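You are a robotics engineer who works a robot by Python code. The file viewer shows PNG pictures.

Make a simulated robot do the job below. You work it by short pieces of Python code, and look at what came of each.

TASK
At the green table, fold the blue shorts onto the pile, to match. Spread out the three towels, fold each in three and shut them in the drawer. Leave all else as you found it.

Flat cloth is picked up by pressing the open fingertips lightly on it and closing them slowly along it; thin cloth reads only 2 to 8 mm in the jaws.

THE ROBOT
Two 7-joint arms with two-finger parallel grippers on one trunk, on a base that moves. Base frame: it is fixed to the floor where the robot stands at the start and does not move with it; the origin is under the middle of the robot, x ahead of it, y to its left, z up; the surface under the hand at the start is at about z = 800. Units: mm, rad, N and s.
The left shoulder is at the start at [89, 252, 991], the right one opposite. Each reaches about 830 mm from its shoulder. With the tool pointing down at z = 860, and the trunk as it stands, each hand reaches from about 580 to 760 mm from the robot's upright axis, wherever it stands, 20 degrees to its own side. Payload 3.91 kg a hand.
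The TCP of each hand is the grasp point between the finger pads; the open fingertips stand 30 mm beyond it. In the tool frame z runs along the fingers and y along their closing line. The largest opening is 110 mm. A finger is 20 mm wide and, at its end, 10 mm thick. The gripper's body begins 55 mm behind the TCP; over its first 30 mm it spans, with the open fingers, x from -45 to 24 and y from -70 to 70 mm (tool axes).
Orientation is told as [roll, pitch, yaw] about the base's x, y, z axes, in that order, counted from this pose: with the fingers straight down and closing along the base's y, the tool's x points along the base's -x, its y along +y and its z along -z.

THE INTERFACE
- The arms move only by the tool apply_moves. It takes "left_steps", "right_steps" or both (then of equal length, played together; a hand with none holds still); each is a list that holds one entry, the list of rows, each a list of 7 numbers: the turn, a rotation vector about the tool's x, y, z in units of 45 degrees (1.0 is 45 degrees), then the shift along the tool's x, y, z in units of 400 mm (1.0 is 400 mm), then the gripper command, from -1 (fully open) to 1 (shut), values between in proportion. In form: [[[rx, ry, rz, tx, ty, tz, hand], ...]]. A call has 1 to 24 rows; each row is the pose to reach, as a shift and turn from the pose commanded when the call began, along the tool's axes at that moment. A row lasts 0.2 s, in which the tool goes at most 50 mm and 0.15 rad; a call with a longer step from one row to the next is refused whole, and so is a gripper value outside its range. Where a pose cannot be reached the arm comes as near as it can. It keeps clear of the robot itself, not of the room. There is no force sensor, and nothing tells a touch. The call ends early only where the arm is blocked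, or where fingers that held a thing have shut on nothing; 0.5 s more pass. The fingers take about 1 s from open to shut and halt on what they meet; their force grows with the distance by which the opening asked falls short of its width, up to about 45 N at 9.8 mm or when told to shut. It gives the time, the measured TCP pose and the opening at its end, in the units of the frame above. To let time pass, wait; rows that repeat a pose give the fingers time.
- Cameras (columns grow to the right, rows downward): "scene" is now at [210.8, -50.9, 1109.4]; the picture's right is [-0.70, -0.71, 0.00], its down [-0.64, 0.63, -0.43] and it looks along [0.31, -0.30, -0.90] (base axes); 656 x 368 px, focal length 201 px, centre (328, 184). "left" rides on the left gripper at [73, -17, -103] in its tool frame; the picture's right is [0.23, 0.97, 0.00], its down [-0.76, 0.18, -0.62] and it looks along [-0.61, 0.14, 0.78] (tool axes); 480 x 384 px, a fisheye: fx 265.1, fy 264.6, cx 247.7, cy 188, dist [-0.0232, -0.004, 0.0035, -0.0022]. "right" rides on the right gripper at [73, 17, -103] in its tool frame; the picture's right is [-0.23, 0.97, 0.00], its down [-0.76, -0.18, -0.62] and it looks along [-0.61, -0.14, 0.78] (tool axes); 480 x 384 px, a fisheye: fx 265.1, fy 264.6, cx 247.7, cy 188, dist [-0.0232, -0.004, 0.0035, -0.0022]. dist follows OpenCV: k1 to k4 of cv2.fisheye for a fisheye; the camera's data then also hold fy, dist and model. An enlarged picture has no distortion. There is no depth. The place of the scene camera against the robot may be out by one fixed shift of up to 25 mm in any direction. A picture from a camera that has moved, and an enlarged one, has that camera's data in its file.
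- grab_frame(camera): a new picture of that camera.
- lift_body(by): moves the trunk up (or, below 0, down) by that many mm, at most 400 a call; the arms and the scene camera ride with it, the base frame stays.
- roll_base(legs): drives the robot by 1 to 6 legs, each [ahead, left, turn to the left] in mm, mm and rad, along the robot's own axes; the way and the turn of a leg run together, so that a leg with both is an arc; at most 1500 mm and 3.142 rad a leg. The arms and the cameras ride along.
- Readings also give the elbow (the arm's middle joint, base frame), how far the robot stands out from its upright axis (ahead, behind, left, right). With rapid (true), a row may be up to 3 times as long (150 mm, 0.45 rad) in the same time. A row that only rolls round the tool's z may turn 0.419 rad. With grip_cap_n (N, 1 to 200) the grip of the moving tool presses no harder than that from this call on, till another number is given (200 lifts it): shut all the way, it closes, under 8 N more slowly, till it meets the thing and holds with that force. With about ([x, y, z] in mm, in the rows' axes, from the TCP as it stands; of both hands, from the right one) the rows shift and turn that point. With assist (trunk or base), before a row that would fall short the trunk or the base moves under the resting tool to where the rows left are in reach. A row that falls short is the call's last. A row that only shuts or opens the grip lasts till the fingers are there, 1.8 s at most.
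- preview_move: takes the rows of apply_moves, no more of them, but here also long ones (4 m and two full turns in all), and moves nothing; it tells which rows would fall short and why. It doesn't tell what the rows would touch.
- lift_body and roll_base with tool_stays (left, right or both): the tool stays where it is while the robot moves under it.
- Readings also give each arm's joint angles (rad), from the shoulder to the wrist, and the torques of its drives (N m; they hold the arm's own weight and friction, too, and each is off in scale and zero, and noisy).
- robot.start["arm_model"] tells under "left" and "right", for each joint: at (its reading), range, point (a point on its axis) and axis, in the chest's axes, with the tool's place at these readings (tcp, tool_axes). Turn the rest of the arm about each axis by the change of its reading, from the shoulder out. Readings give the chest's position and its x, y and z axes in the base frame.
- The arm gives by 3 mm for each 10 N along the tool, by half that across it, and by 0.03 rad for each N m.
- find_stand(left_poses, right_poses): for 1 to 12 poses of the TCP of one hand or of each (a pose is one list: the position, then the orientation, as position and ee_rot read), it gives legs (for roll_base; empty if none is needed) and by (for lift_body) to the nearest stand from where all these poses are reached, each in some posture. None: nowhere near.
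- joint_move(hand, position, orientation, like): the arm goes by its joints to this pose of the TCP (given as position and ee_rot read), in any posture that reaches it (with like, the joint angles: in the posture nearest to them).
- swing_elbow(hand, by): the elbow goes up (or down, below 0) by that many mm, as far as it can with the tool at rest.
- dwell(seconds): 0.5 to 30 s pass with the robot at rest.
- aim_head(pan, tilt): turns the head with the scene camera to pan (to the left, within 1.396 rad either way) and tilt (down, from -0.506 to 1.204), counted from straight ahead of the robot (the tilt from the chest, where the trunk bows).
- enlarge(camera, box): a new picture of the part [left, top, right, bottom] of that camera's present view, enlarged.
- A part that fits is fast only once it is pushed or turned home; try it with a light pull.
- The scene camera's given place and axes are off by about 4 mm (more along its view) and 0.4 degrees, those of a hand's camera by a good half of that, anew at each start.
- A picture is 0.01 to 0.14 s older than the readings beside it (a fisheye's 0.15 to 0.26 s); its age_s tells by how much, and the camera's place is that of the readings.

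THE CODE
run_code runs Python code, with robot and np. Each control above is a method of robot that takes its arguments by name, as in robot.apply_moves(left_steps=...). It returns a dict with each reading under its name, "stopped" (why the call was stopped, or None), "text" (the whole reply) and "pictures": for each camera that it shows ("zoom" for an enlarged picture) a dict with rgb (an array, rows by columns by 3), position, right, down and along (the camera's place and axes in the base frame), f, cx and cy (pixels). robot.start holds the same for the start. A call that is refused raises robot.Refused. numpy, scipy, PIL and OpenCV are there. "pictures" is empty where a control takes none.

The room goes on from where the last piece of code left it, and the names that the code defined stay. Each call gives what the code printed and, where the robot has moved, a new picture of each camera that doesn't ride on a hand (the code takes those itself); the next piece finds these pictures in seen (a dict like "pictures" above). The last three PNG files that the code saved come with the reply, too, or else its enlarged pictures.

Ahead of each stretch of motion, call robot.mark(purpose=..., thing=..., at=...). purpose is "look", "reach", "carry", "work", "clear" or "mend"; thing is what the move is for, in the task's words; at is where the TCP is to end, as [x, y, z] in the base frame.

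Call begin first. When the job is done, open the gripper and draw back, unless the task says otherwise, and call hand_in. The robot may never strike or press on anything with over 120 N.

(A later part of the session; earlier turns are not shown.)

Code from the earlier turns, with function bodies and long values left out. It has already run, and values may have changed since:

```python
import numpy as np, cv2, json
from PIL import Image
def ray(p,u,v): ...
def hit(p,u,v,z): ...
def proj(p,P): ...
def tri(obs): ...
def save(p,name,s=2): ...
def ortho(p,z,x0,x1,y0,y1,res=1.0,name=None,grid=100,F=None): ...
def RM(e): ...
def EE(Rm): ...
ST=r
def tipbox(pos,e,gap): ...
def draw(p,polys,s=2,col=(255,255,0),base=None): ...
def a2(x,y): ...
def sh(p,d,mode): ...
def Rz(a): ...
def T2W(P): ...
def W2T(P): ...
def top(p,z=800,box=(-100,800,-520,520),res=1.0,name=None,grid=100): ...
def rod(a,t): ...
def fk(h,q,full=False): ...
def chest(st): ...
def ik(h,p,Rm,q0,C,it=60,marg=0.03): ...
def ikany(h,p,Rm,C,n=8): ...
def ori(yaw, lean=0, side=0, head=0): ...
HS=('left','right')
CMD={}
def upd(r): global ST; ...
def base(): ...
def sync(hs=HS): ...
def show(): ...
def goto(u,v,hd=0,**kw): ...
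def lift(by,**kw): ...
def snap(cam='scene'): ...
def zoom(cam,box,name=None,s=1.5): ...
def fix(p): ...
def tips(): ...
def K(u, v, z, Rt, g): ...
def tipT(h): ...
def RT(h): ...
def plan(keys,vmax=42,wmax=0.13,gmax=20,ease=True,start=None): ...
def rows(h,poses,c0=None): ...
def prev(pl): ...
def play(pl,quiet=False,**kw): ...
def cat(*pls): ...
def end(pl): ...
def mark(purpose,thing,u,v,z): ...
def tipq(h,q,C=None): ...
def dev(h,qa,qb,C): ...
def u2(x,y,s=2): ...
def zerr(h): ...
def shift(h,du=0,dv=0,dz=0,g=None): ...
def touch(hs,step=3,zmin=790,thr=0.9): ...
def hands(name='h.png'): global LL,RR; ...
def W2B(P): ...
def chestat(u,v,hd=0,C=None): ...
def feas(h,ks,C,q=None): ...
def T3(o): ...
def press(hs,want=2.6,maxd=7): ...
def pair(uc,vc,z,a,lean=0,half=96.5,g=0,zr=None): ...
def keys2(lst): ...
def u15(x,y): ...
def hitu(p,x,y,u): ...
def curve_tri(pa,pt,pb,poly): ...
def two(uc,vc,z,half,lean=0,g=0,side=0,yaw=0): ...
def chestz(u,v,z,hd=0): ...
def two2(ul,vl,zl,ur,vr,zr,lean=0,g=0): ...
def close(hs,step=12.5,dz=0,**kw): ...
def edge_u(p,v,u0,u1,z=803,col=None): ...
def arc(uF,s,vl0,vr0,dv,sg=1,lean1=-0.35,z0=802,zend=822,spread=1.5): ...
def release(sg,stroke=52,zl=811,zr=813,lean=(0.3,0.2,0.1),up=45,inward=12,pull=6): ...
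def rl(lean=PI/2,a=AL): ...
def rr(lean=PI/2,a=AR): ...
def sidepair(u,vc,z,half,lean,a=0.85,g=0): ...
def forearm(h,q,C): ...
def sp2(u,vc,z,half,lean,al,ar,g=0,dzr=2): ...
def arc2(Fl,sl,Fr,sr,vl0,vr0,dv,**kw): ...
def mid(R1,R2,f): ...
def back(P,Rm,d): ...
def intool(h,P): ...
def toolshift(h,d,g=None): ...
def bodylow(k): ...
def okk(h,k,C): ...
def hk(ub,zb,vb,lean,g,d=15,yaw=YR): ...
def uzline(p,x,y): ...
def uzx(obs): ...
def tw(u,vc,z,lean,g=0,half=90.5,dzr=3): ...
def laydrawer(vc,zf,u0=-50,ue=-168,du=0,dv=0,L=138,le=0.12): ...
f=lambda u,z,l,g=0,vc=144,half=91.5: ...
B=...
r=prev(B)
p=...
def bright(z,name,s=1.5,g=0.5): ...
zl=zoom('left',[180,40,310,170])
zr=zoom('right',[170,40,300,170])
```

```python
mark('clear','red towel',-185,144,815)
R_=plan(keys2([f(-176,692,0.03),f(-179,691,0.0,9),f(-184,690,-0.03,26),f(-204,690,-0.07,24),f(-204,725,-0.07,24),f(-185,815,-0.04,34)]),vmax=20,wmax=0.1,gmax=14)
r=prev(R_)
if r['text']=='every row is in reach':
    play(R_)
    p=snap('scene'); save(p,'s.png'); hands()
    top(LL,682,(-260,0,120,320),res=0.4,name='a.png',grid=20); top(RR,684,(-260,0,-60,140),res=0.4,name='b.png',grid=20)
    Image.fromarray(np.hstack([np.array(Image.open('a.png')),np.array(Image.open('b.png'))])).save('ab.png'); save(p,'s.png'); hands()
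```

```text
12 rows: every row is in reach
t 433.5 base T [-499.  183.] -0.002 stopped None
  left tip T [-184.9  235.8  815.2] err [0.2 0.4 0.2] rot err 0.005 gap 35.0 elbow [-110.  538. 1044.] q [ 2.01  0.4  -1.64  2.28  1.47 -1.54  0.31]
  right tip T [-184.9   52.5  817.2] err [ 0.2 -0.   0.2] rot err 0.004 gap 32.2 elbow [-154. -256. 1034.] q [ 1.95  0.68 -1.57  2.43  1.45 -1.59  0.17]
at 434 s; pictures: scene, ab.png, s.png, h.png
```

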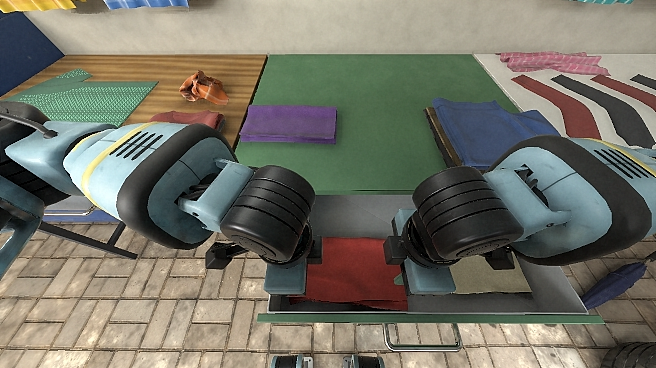

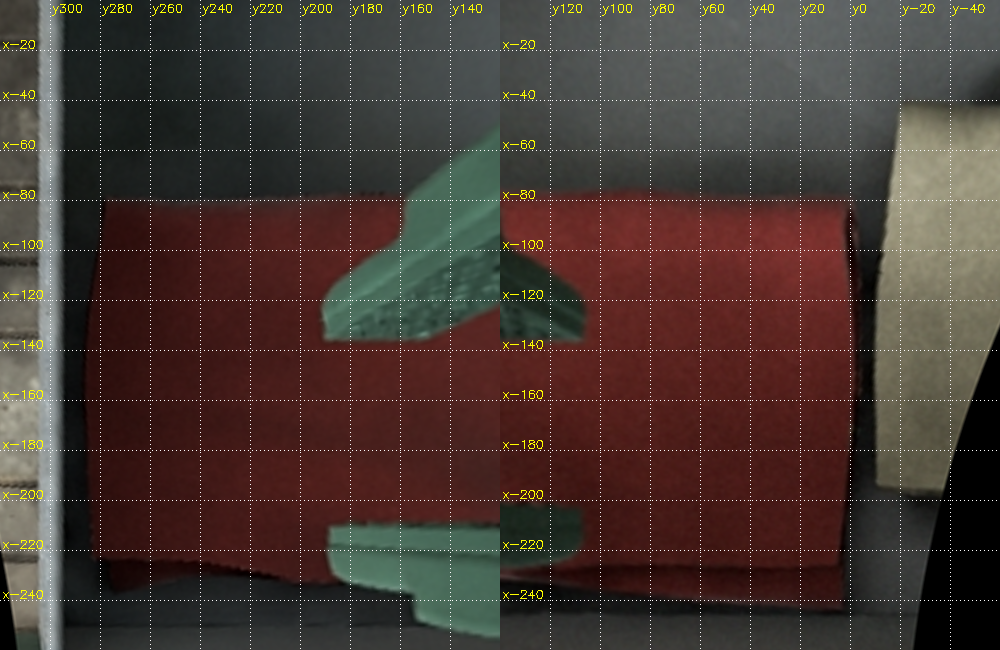

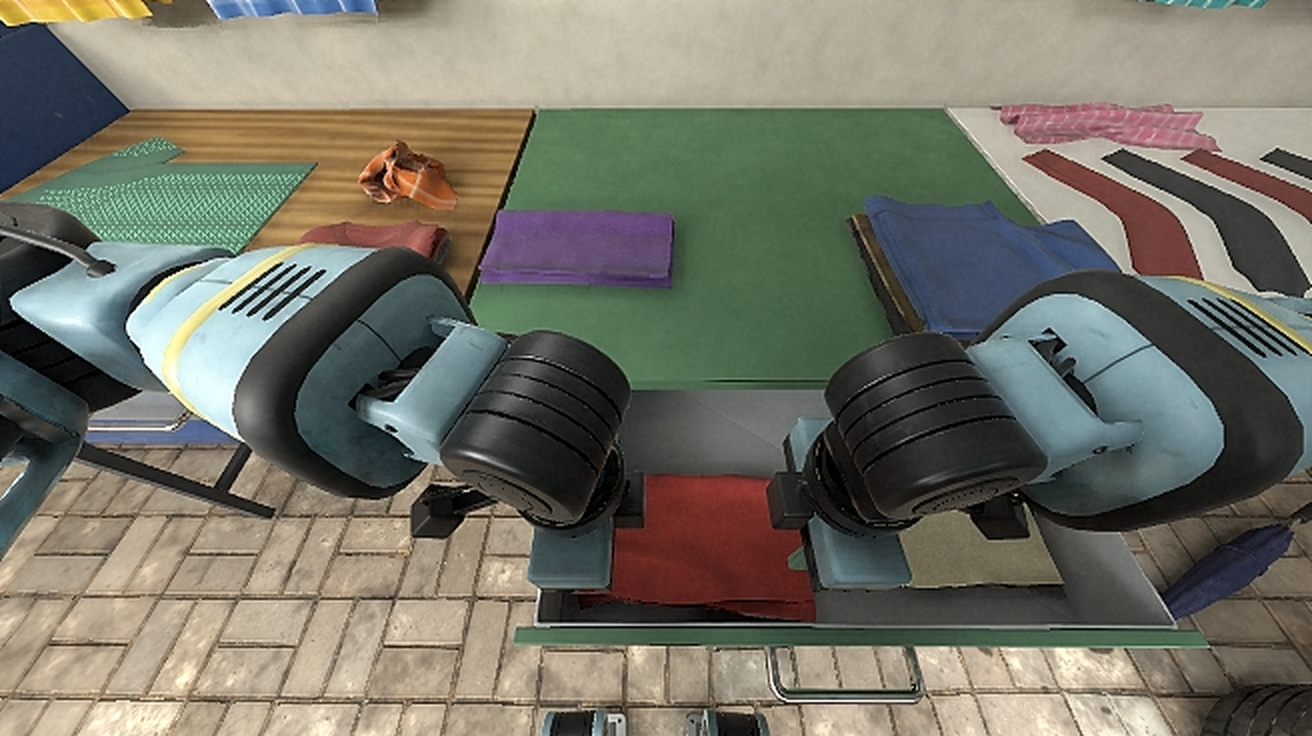

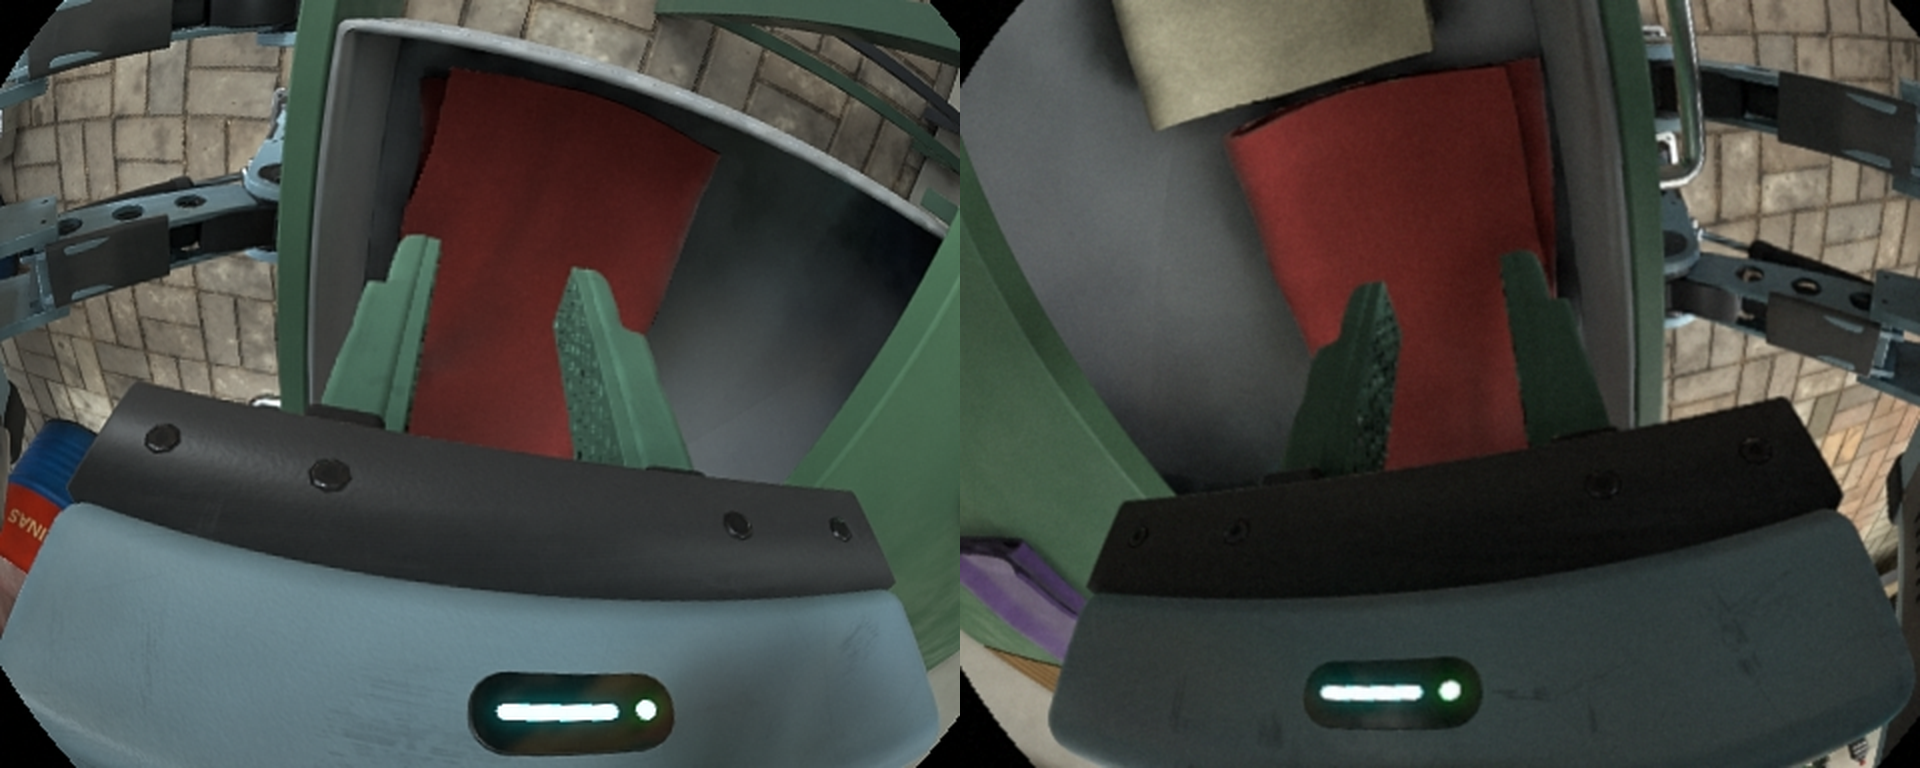

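```python
mark('reach','purple towel (folded)',174,298,803)
A=plan(keys2([tw(-110,185,850,0.03,38),tw(30,275,862,.12,42),tw(145,298,850,.16,42)]))
r=prev(A)
if r['text']=='every row is in reach':
    play(A)
    p=snap('scene'); hands()
    top(LL,808,(100,340,300,500),res=0.4,name='a.png',grid=20); top(RR,810,(100,340,100,300),res=0.4,name='b.png',grid=20)
    Image.fromarray(np.hstack([np.array(Image.open('a.png')),np.array(Image.open('b.png'))])).save('ab.png'); save(p,'s.png'); hands()
```

```text
11 rows: every row is in reach
t 436.2 base T [-499.  183.] -0.002 stopped None
  left tip T [145.  387.9 849.8] err [ 0.2 -0.5 -0.2] rot err 0.006 gap 42.0 elbow [-126.  585. 1074.] q [ 2.09  0.55 -1.58  1.34  1.45 -1.44 -0.78]
  right tip T [144.9 207.5 853.3] err [0.  0.1 0.3] rot err 0.008 gap 42.2 elbow [ -96.  -21. 1068.] q [ 2.07 -0.05 -1.52  0.88  1.38 -1.5  -0.64]
at 436 s; pictures: scene, ab.png, s.png, h.png
```

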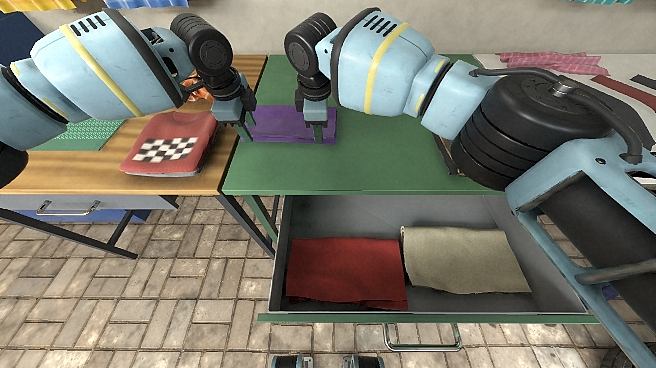

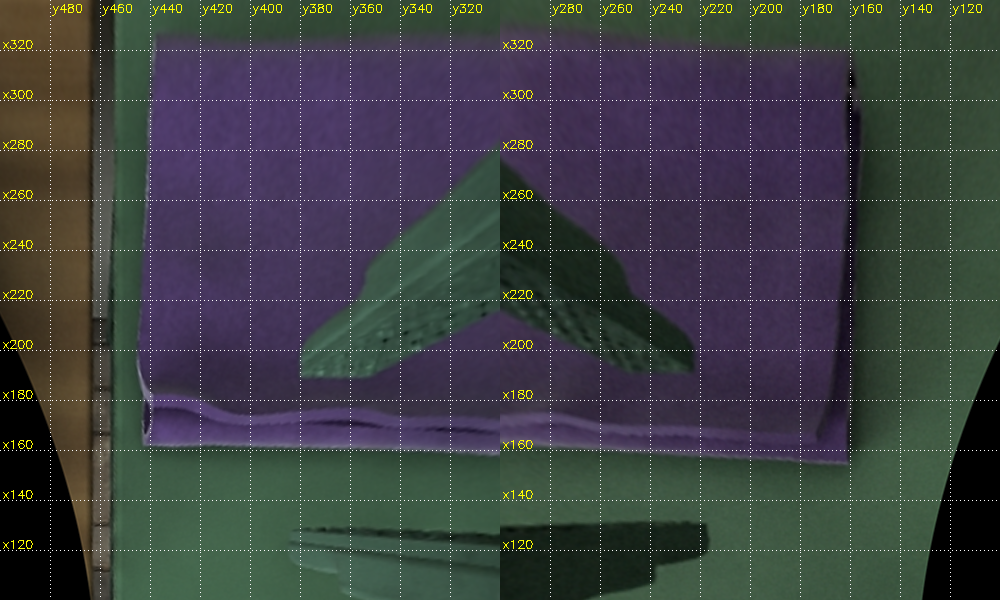

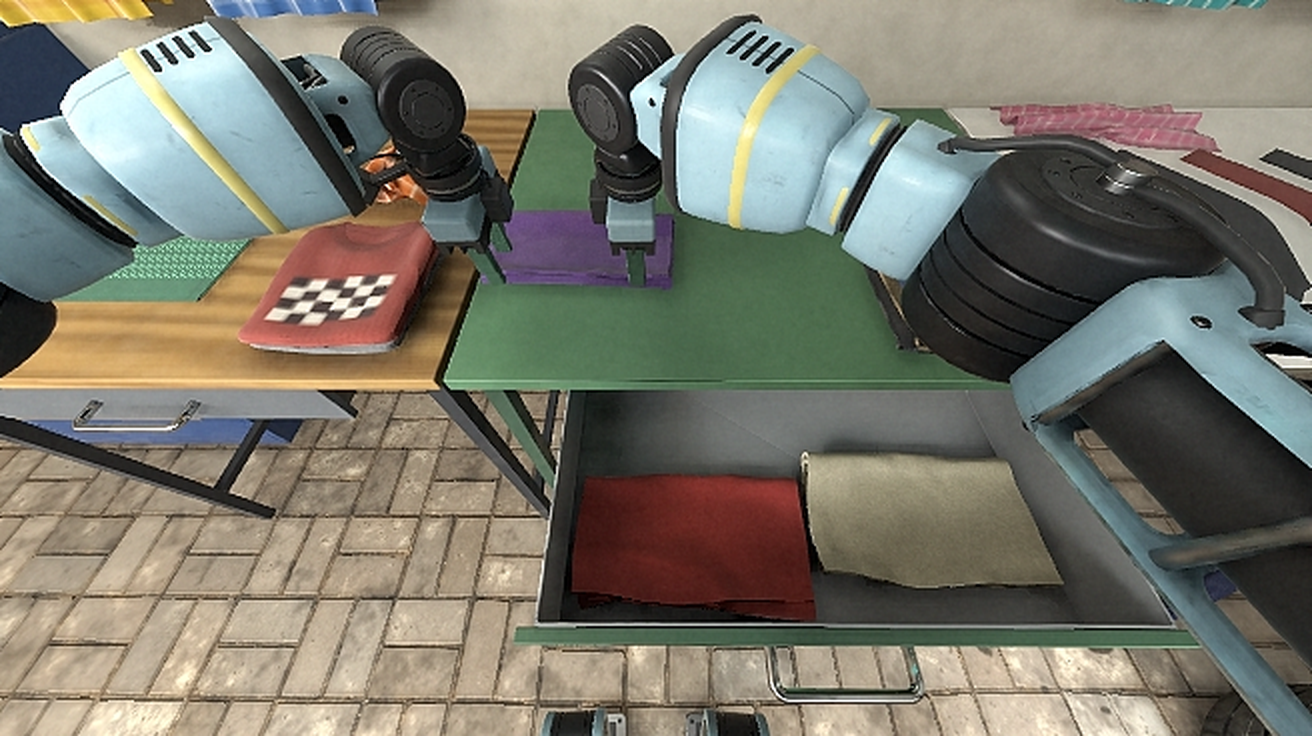

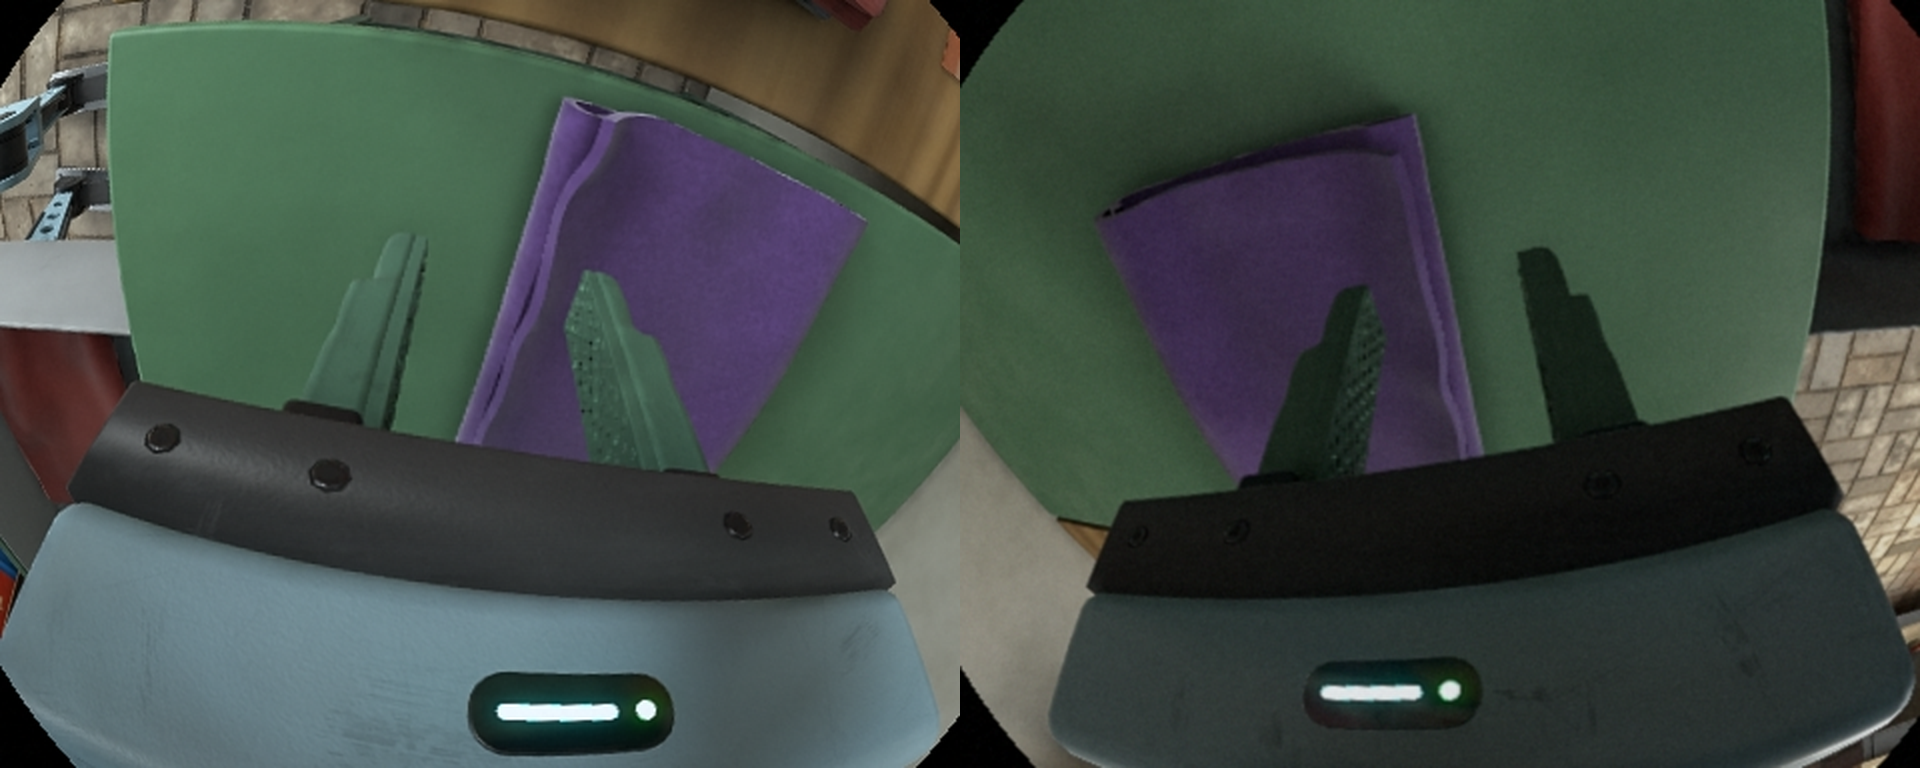

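```python
pl=plan(keys2([two2(174,391,826,169,211,828,0.15,42),two2(178,391,801,173,211,803.5,0.15,42)]),vmax=18)
r=prev(pl)
if r['text']=='every row is in reach':
    play(pl); press(HS,2.0); hands('h0.png'); close(HS,step=11,dz=1.0)
    p=snap('scene'); z1=zoom('scene',[220,90,360,170],'z.png',1.5); hands()
```

```text
5 rows: every row is in reach
t 437.7 base T [-499.  183.] -0.002 stopped None
  left tip T [178.1 390.7 802.2] err [-0.  -0.2  1.1] rot err 0.006 gap 42.0 elbow [-115.  556. 1048.] q [ 2.01  0.46 -1.58  1.11  1.42 -1.36 -0.9 ]
  right tip T [173.3 211.1 805.3] err [0.4 0.1 1.8] rot err 0.004 gap 42.2 elbow [-110.   34. 1045.] q [ 2.   -0.22 -1.51  0.49  1.35 -1.4  -0.85]
t 444.6 base T [-499.  183.] -0.002 stopped None
  left tip T [178.3 390.2 804.9] err [ 0.1 -0.7  2.8] rot err 0.007 gap 7.0 elbow [-115.  555. 1049.] q [ 2.01  0.46 -1.57  1.11  1.41 -1.36 -0.9 ]
  right tip T [173.4 211.8 807.4] err [0.3 0.7 2.8] rot err 0.006 gap 7.5 elbow [-108.   29. 1045.] q [ 2.   -0.21 -1.51  0.52  1.34 -1.4  -0.83]
at 445 s; pictures: scene, h0.png, z.png, h.png
```

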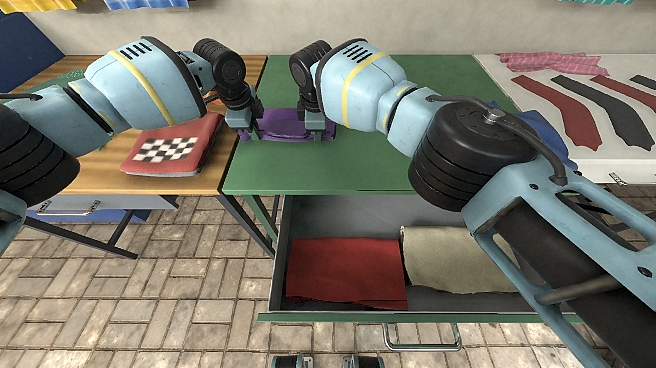

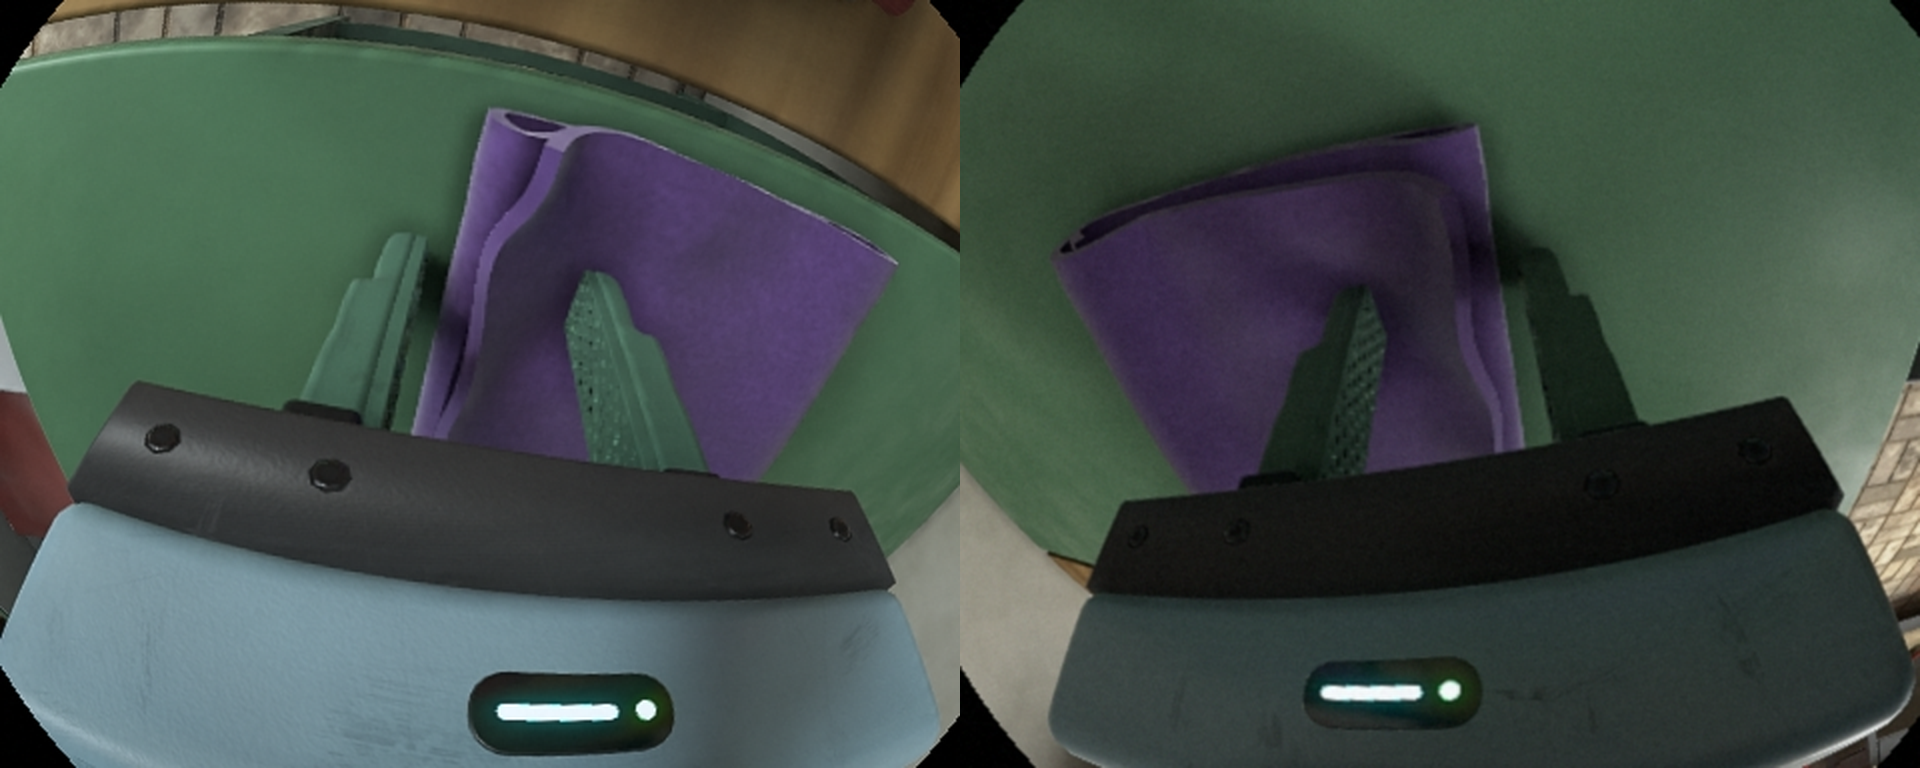

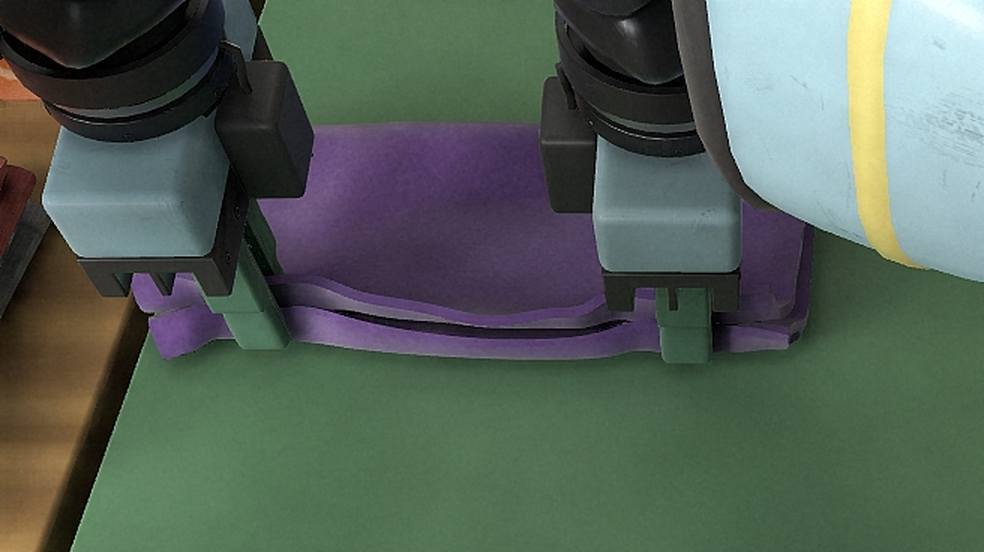

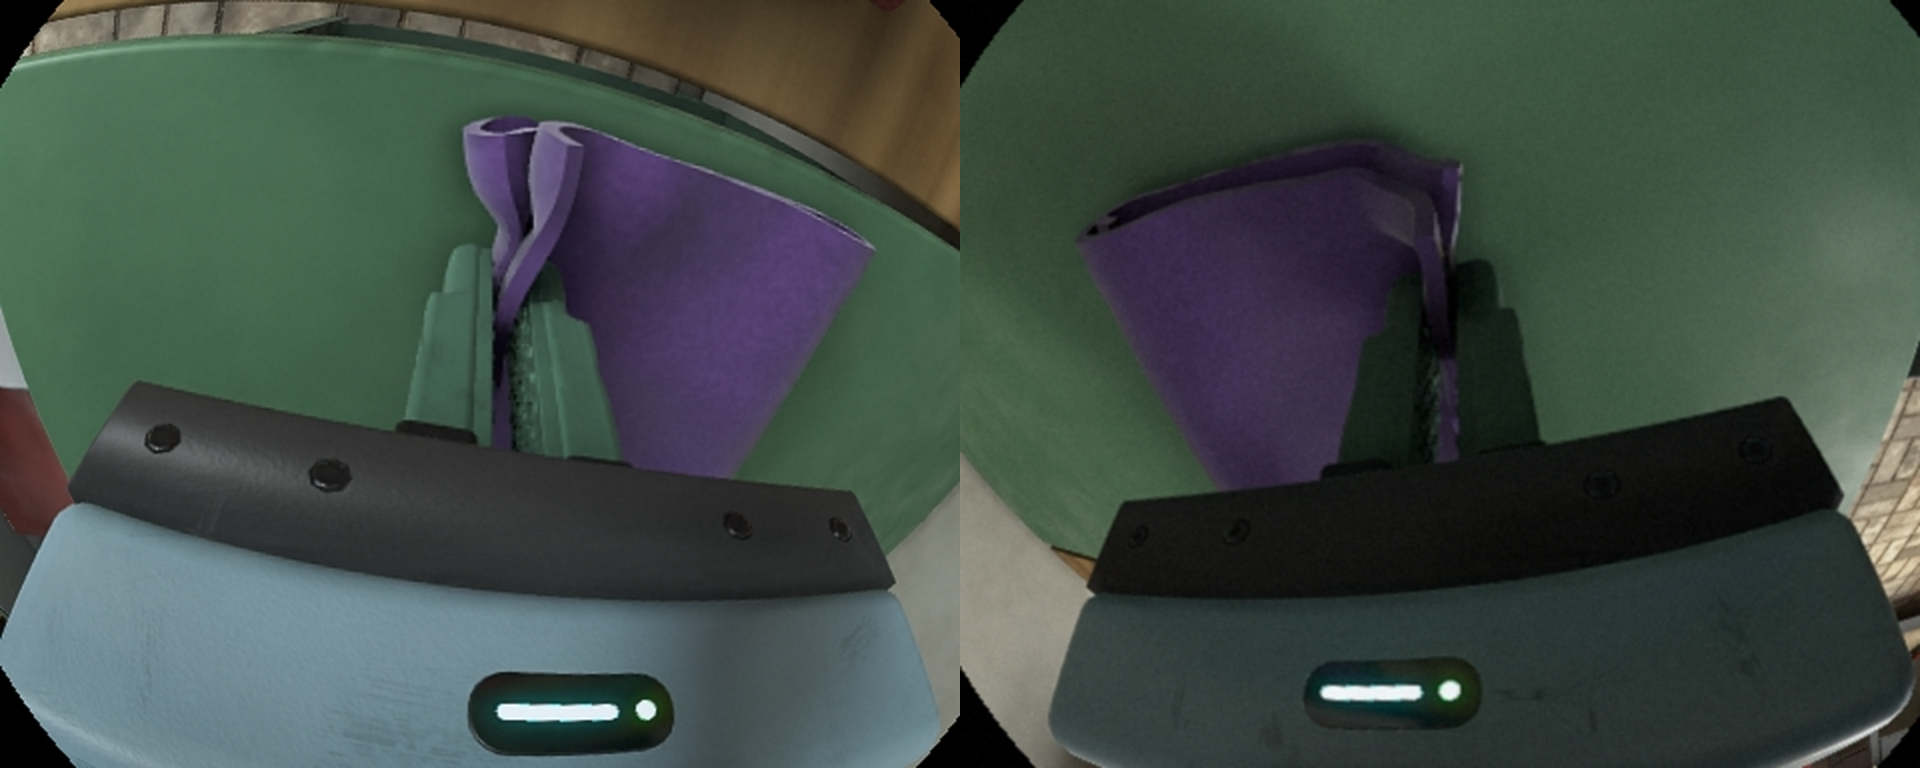

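```python
mark('carry','purple towel (into the drawer)',-175,-145,710)
A=plan(keys2([two2(168,391,832,164,211,835,0.17),tw(125,297,902,0.2,half=91),tw(55,230,972,0.18,half=91),tw(5,100,992,0.14,half=91),tw(0,35,992,0.12,half=91)]),vmax=32)
r=prev(A)
if r['text']=='every row is in reach':
    play(A)
    if min(ST['left_finger_gap'],ST['right_finger_gap'])>5:
        goto(-556,4); sync(); CMD['left'][2]=CMD['right'][2]=0.; show()
    p=snap('scene'); save(p,'s.png'); hands()
```

```text
16 rows: every row is in reach
t 448.2 base T [-499.  183.] -0.002 stopped None
  left tip T [-1.000e-01  1.252e+02  9.923e+02] err [-0.2 -0.9  0.3] rot err 0.005 gap 6.5 elbow [-102.  420. 1161.] q [ 2.35  0.04 -1.47  1.43  1.67 -1.7  -0.17]
  right tip T [ 2.000e-01 -5.610e+01  9.948e+02] err [ 0.1 -0.2 -0.2] rot err 0.007 gap 7.0 elbow [-190. -301. 1118.] q [ 2.25  0.86 -1.33  1.9   1.66 -1.8  -0.52]
leg [ -57. -179.] 0.002 took 2.3 None
t 450.5 base T [-555.    7.] 0.004 stopped None
  left tip T [-55.9 -48.7 992.3] err [0. 0. 0.] rot err 0.0 gap 6.5 elbow [-159.  245. 1161.] q [ 2.35  0.04 -1.47  1.43  1.67 -1.69 -0.17]
  right tip T [ -55.  -230.2  994.8] err [0. 0. 0.] rot err 0.0 gap 7.0 elbow [-244. -476. 1118.] q [ 2.25  0.86 -1.33  1.9   1.66 -1.8  -0.52]
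at 451 s; pictures: scene, s.png, h.png
```

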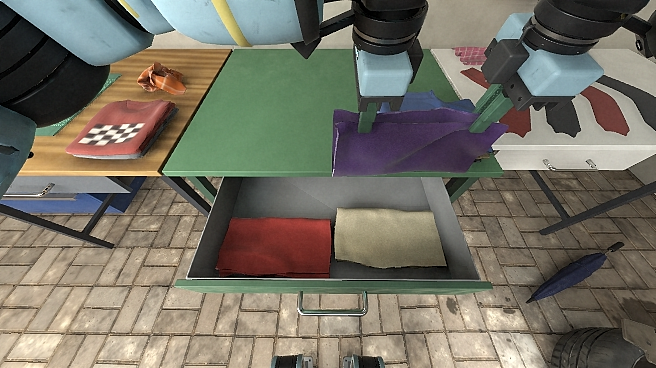

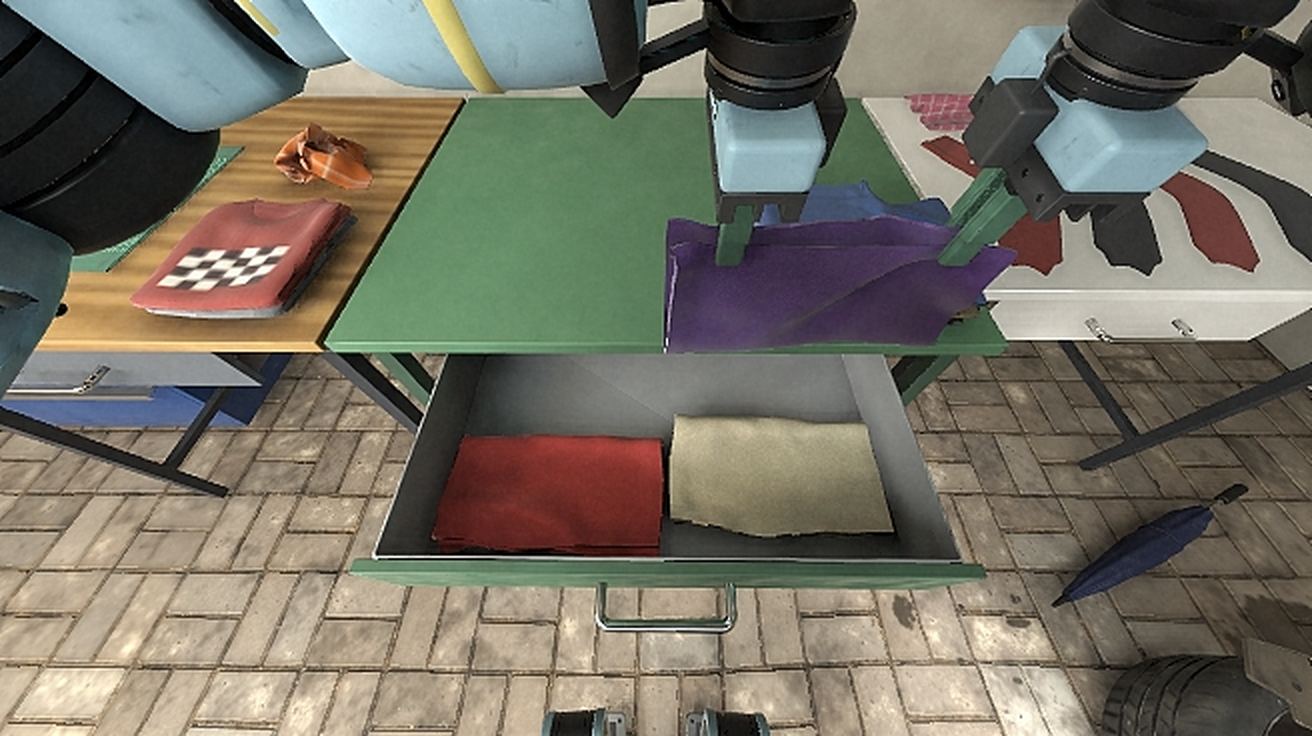

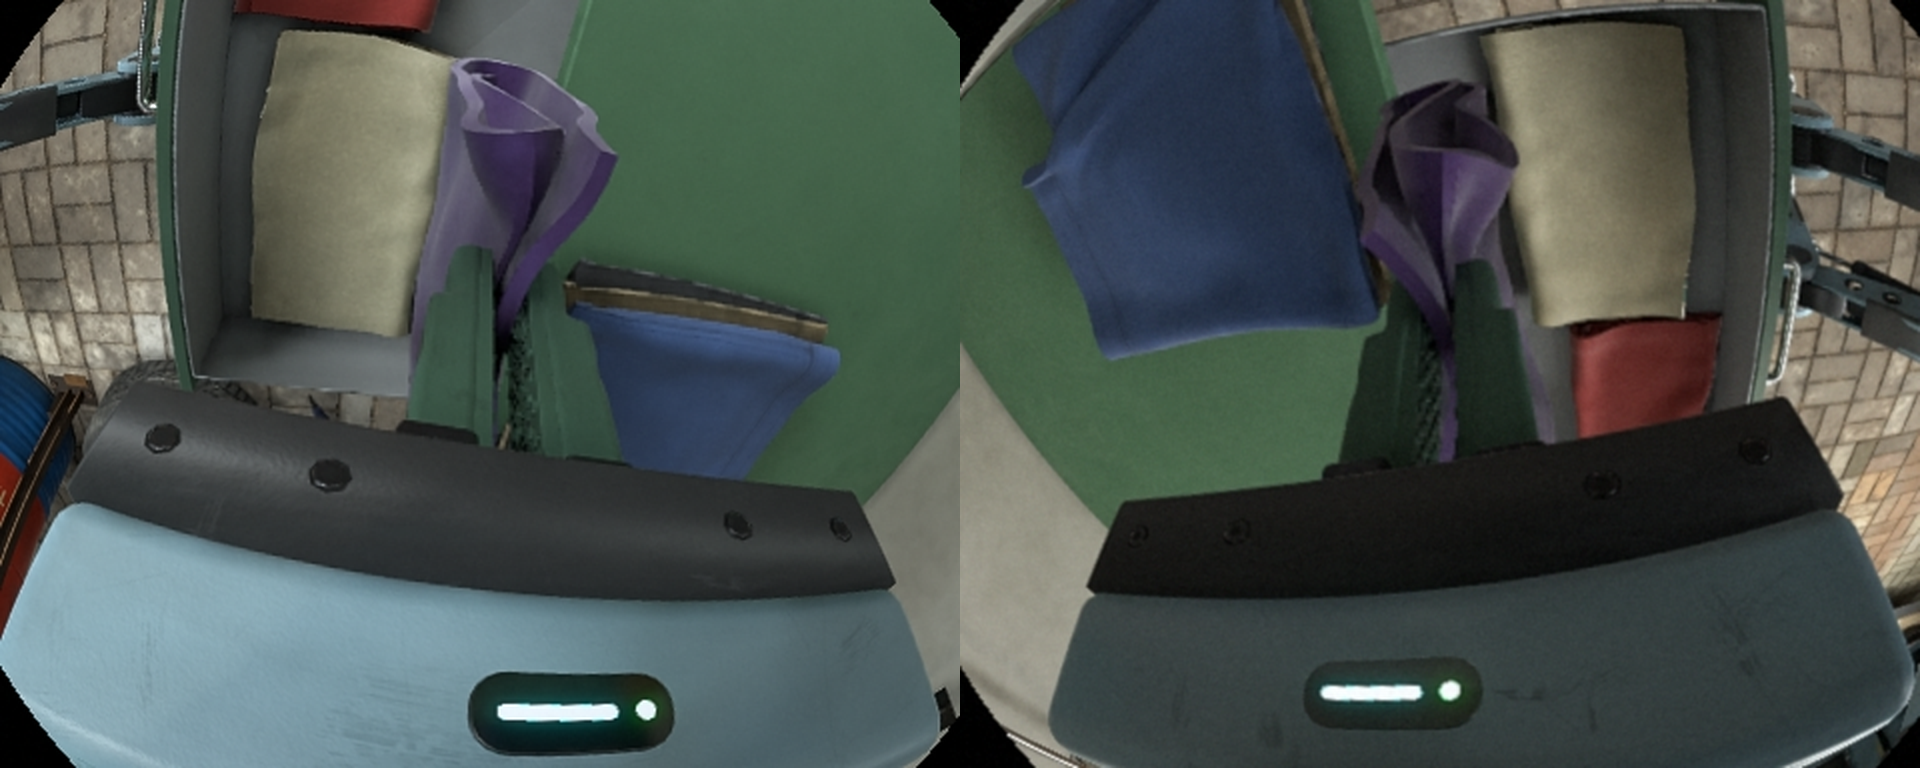

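```python
p=snap('scene'); z1=zoom('scene',[320,95,520,280],'z.png',1.5)
for zz in (850,860,870): print(zz,[W2T(hit(p,*u2(x,y),zz)).round(0) for x,y in [(668,351),(800,345),(938,343)]])
print('cream',[W2T(hit(p,*u2(x,y),686)).round(0) for x,y in [(676,416),(780,419),(866,423),(892,532),(770,535),(671,520)]])
print('wall',[W2T(hit(p,*u2(x,y),762)).round(0) for x,y in [(878,356),(958,558)]])
```

```text
850 [array([-51.,  -6., 850.]), array([ -42., -156.,  850.]), array([ -39., -314.,  850.])]
860 [array([-58.,  -6., 860.]), array([ -49., -152.,  860.]), array([ -46., -305.,  860.])]
870 [array([-65.,  -6., 870.]), array([ -57., -147.,  870.]), array([ -54., -296.,  870.])]
cream [array([-48., -22., 686.]), array([ -52., -173.,  686.]), array([ -58., -297.,  686.]), array([-208., -286.,  686.]), array([-212., -134.,  686.]), array([-194.,  -12.,  686.])]
wall [array([   7., -299.,  762.]), array([-249., -304.,  762.])]
at 451 s; pictures: z.png
```

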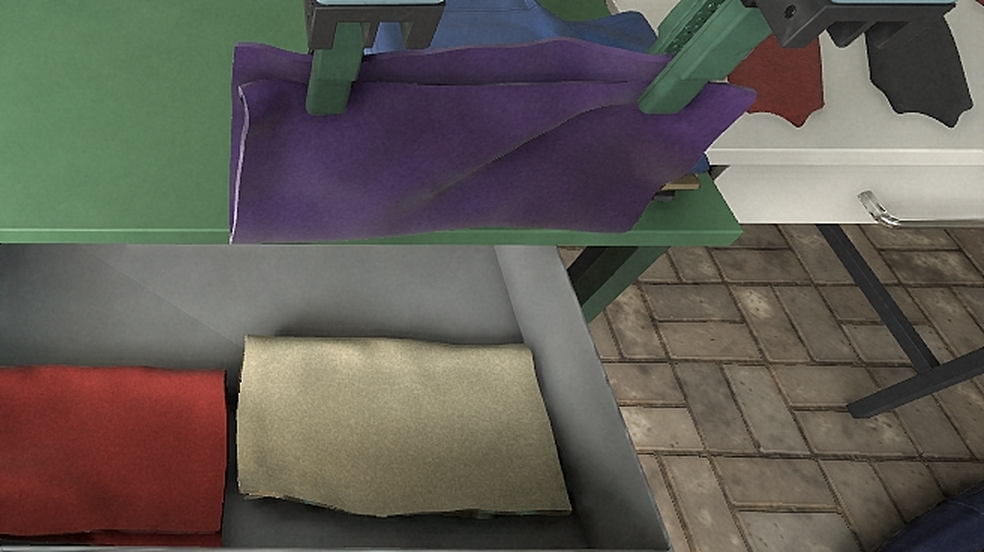

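```python
f=lambda u,z,l,g=0,vc=-141,half=91.5: tw(u,vc,z,l,g,half,dzr=2)
B=plan(keys2([f(-54,890,0.16),f(-53,828,0.2),f(-68,812,0.22),f(-101,800,0.23),f(-134,775,0.22),f(-161,740,0.18),f(-175,712,0.12)]),vmax=26)
r=prev(B)
if r['text']=='every row is in reach':
    play(B)
    p=snap('scene'); save(p,'s.png'); z1=zoom('scene',[300,170,520,310],'z.png',1.5); hands()
```

```text
15 rows: every row is in reach
t 454.6 base T [-555.    6.] 0.004 stopped None
  left tip T [-175.   -50.6  712.3] err [-0.1 -1.1  0.3] rot err 0.005 gap 6.5 elbow [-156.  245. 1009.] q [ 1.92  0.04 -1.86  1.8   1.19 -1.37  0.27]
  right tip T [-175.2 -233.2  714. ] err [-0.2 -0.8  0. ] rot err 0.005 gap 6.8 elbow [-306. -516. 1000.] q [ 1.69  1.04 -1.65  2.3   1.   -1.36 -0.24]
at 455 s; pictures: scene, s.png, z.png, h.png
```

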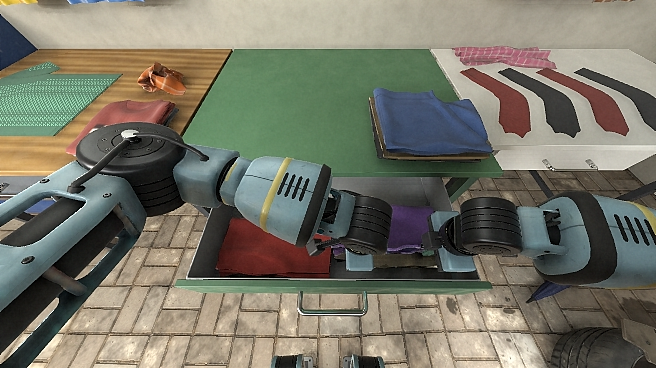

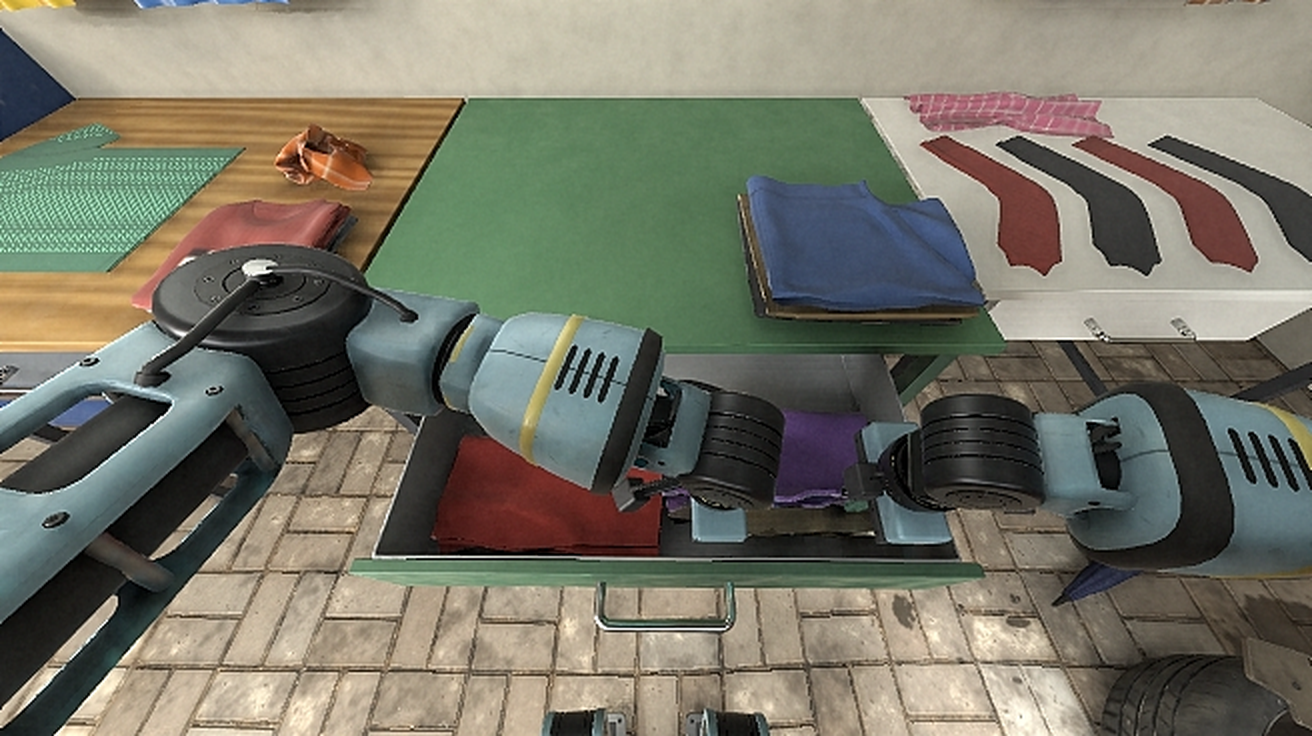

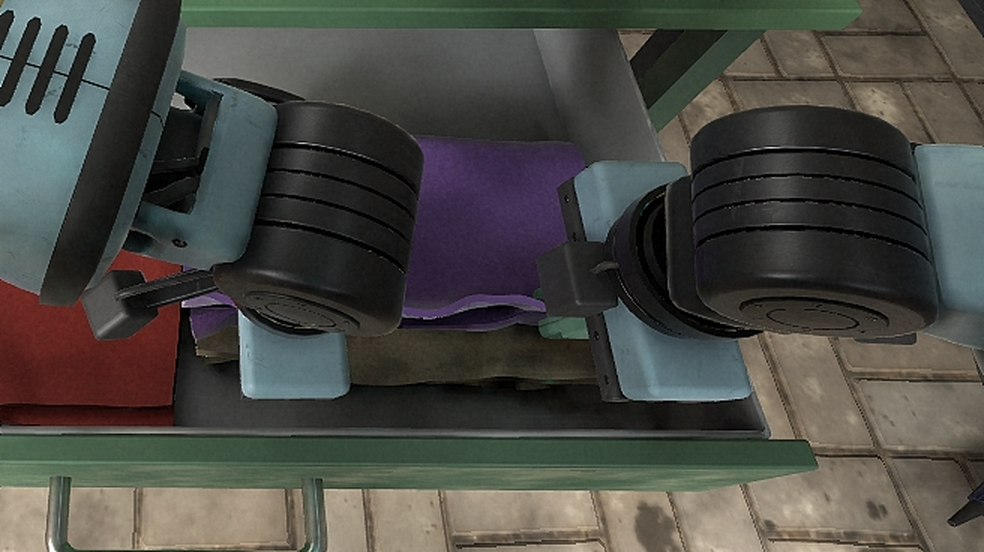

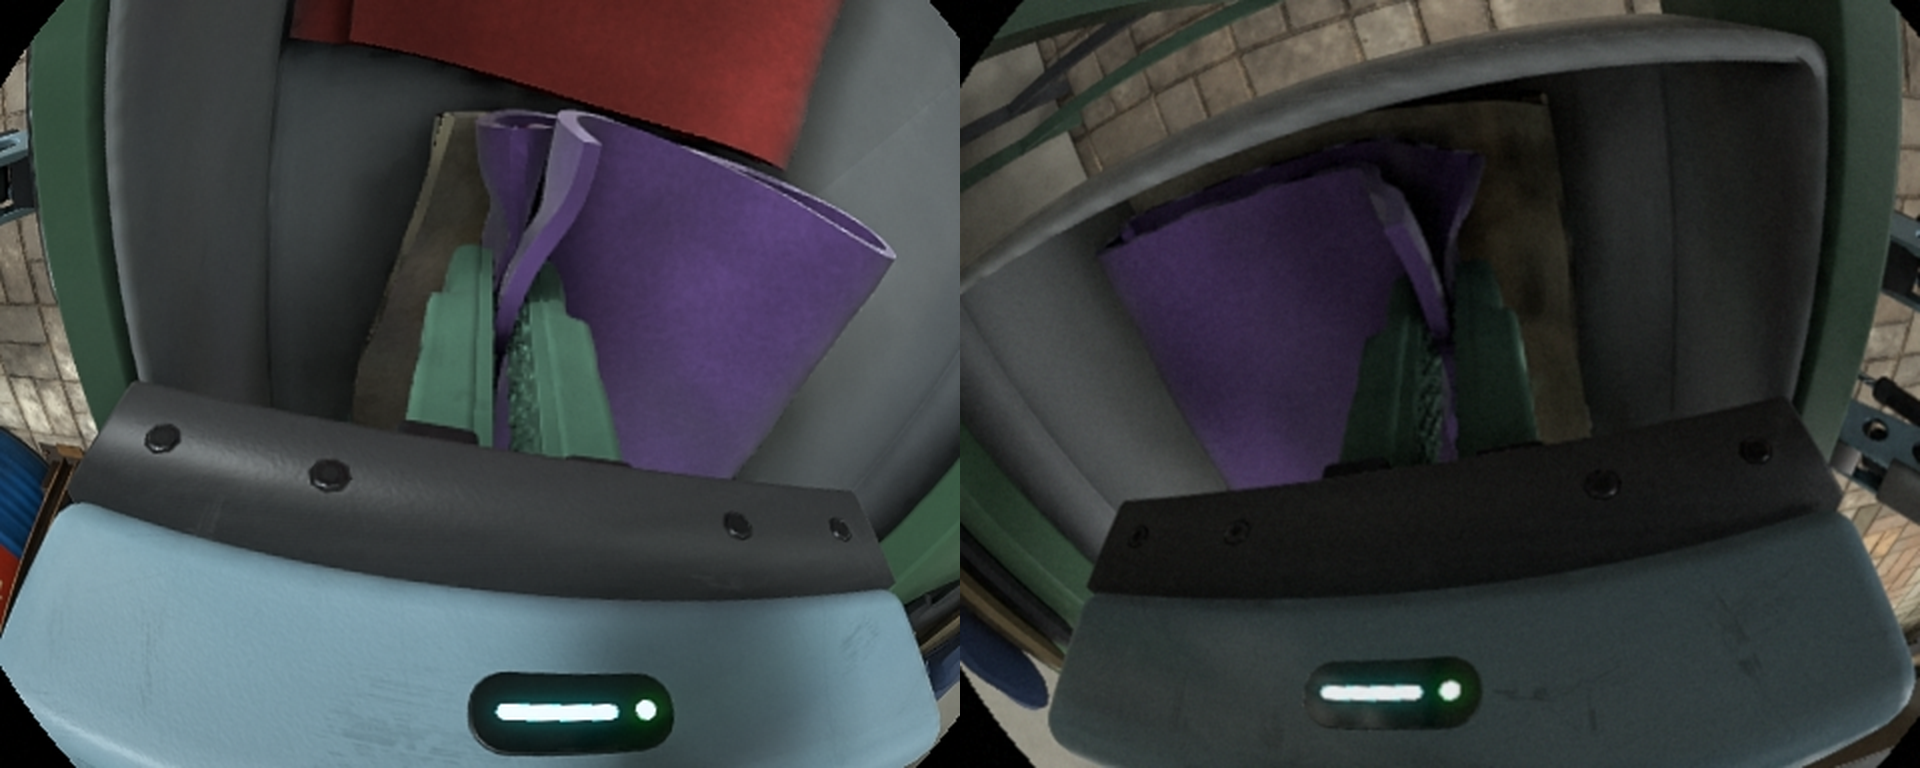

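```python
mark('clear','purple towel',-185,-141,820)
R_=plan(keys2([f(-178,710,0.06),f(-180,709,0.02,8),f(-185,708,-0.02,26,half=93),f(-207,708,-0.06,24,half=96),f(-207,742,-0.06,24,half=96),f(-190,820,-0.04,34,half=96)]),vmax=20,wmax=0.1,gmax=14)
r=prev(R_)
if r['text']=='every row is in reach':
    play(R_)
    p=snap('scene'); hands()
    top(LL,700,(-260,0,-160,40),res=0.4,name='a.png',grid=20); top(RR,702,(-260,0,-330,-130),res=0.4,name='b.png',grid=20)
    Image.fromarray(np.hstack([np.array(Image.open('a.png')),np.array(Image.open('b.png'))])).save('ab.png'); z1=zoom('scene',[300,170,520,310],'z.png',1.5); hands()
```

```text
11 rows: every row is in reach
t 457.5 base T [-555.    6.] 0.004 stopped None
  left tip T [-190.1  -45.9  819.8] err [-0.2 -0.8 -0.2] rot err 0.005 gap 34.5 elbow [-150.  261. 1058.] q [ 2.05  0.09 -1.64  1.86  1.53 -1.51  0.2 ]
  right tip T [-190.5 -238.   821.9] err [-0.6 -1.1 -0.1] rot err 0.006 gap 34.8 elbow [-301. -524. 1047.] q [ 1.92  1.08 -1.5   2.35  1.48 -1.57 -0.3 ]
at 458 s; pictures: scene, ab.png, z.png, h.png
```

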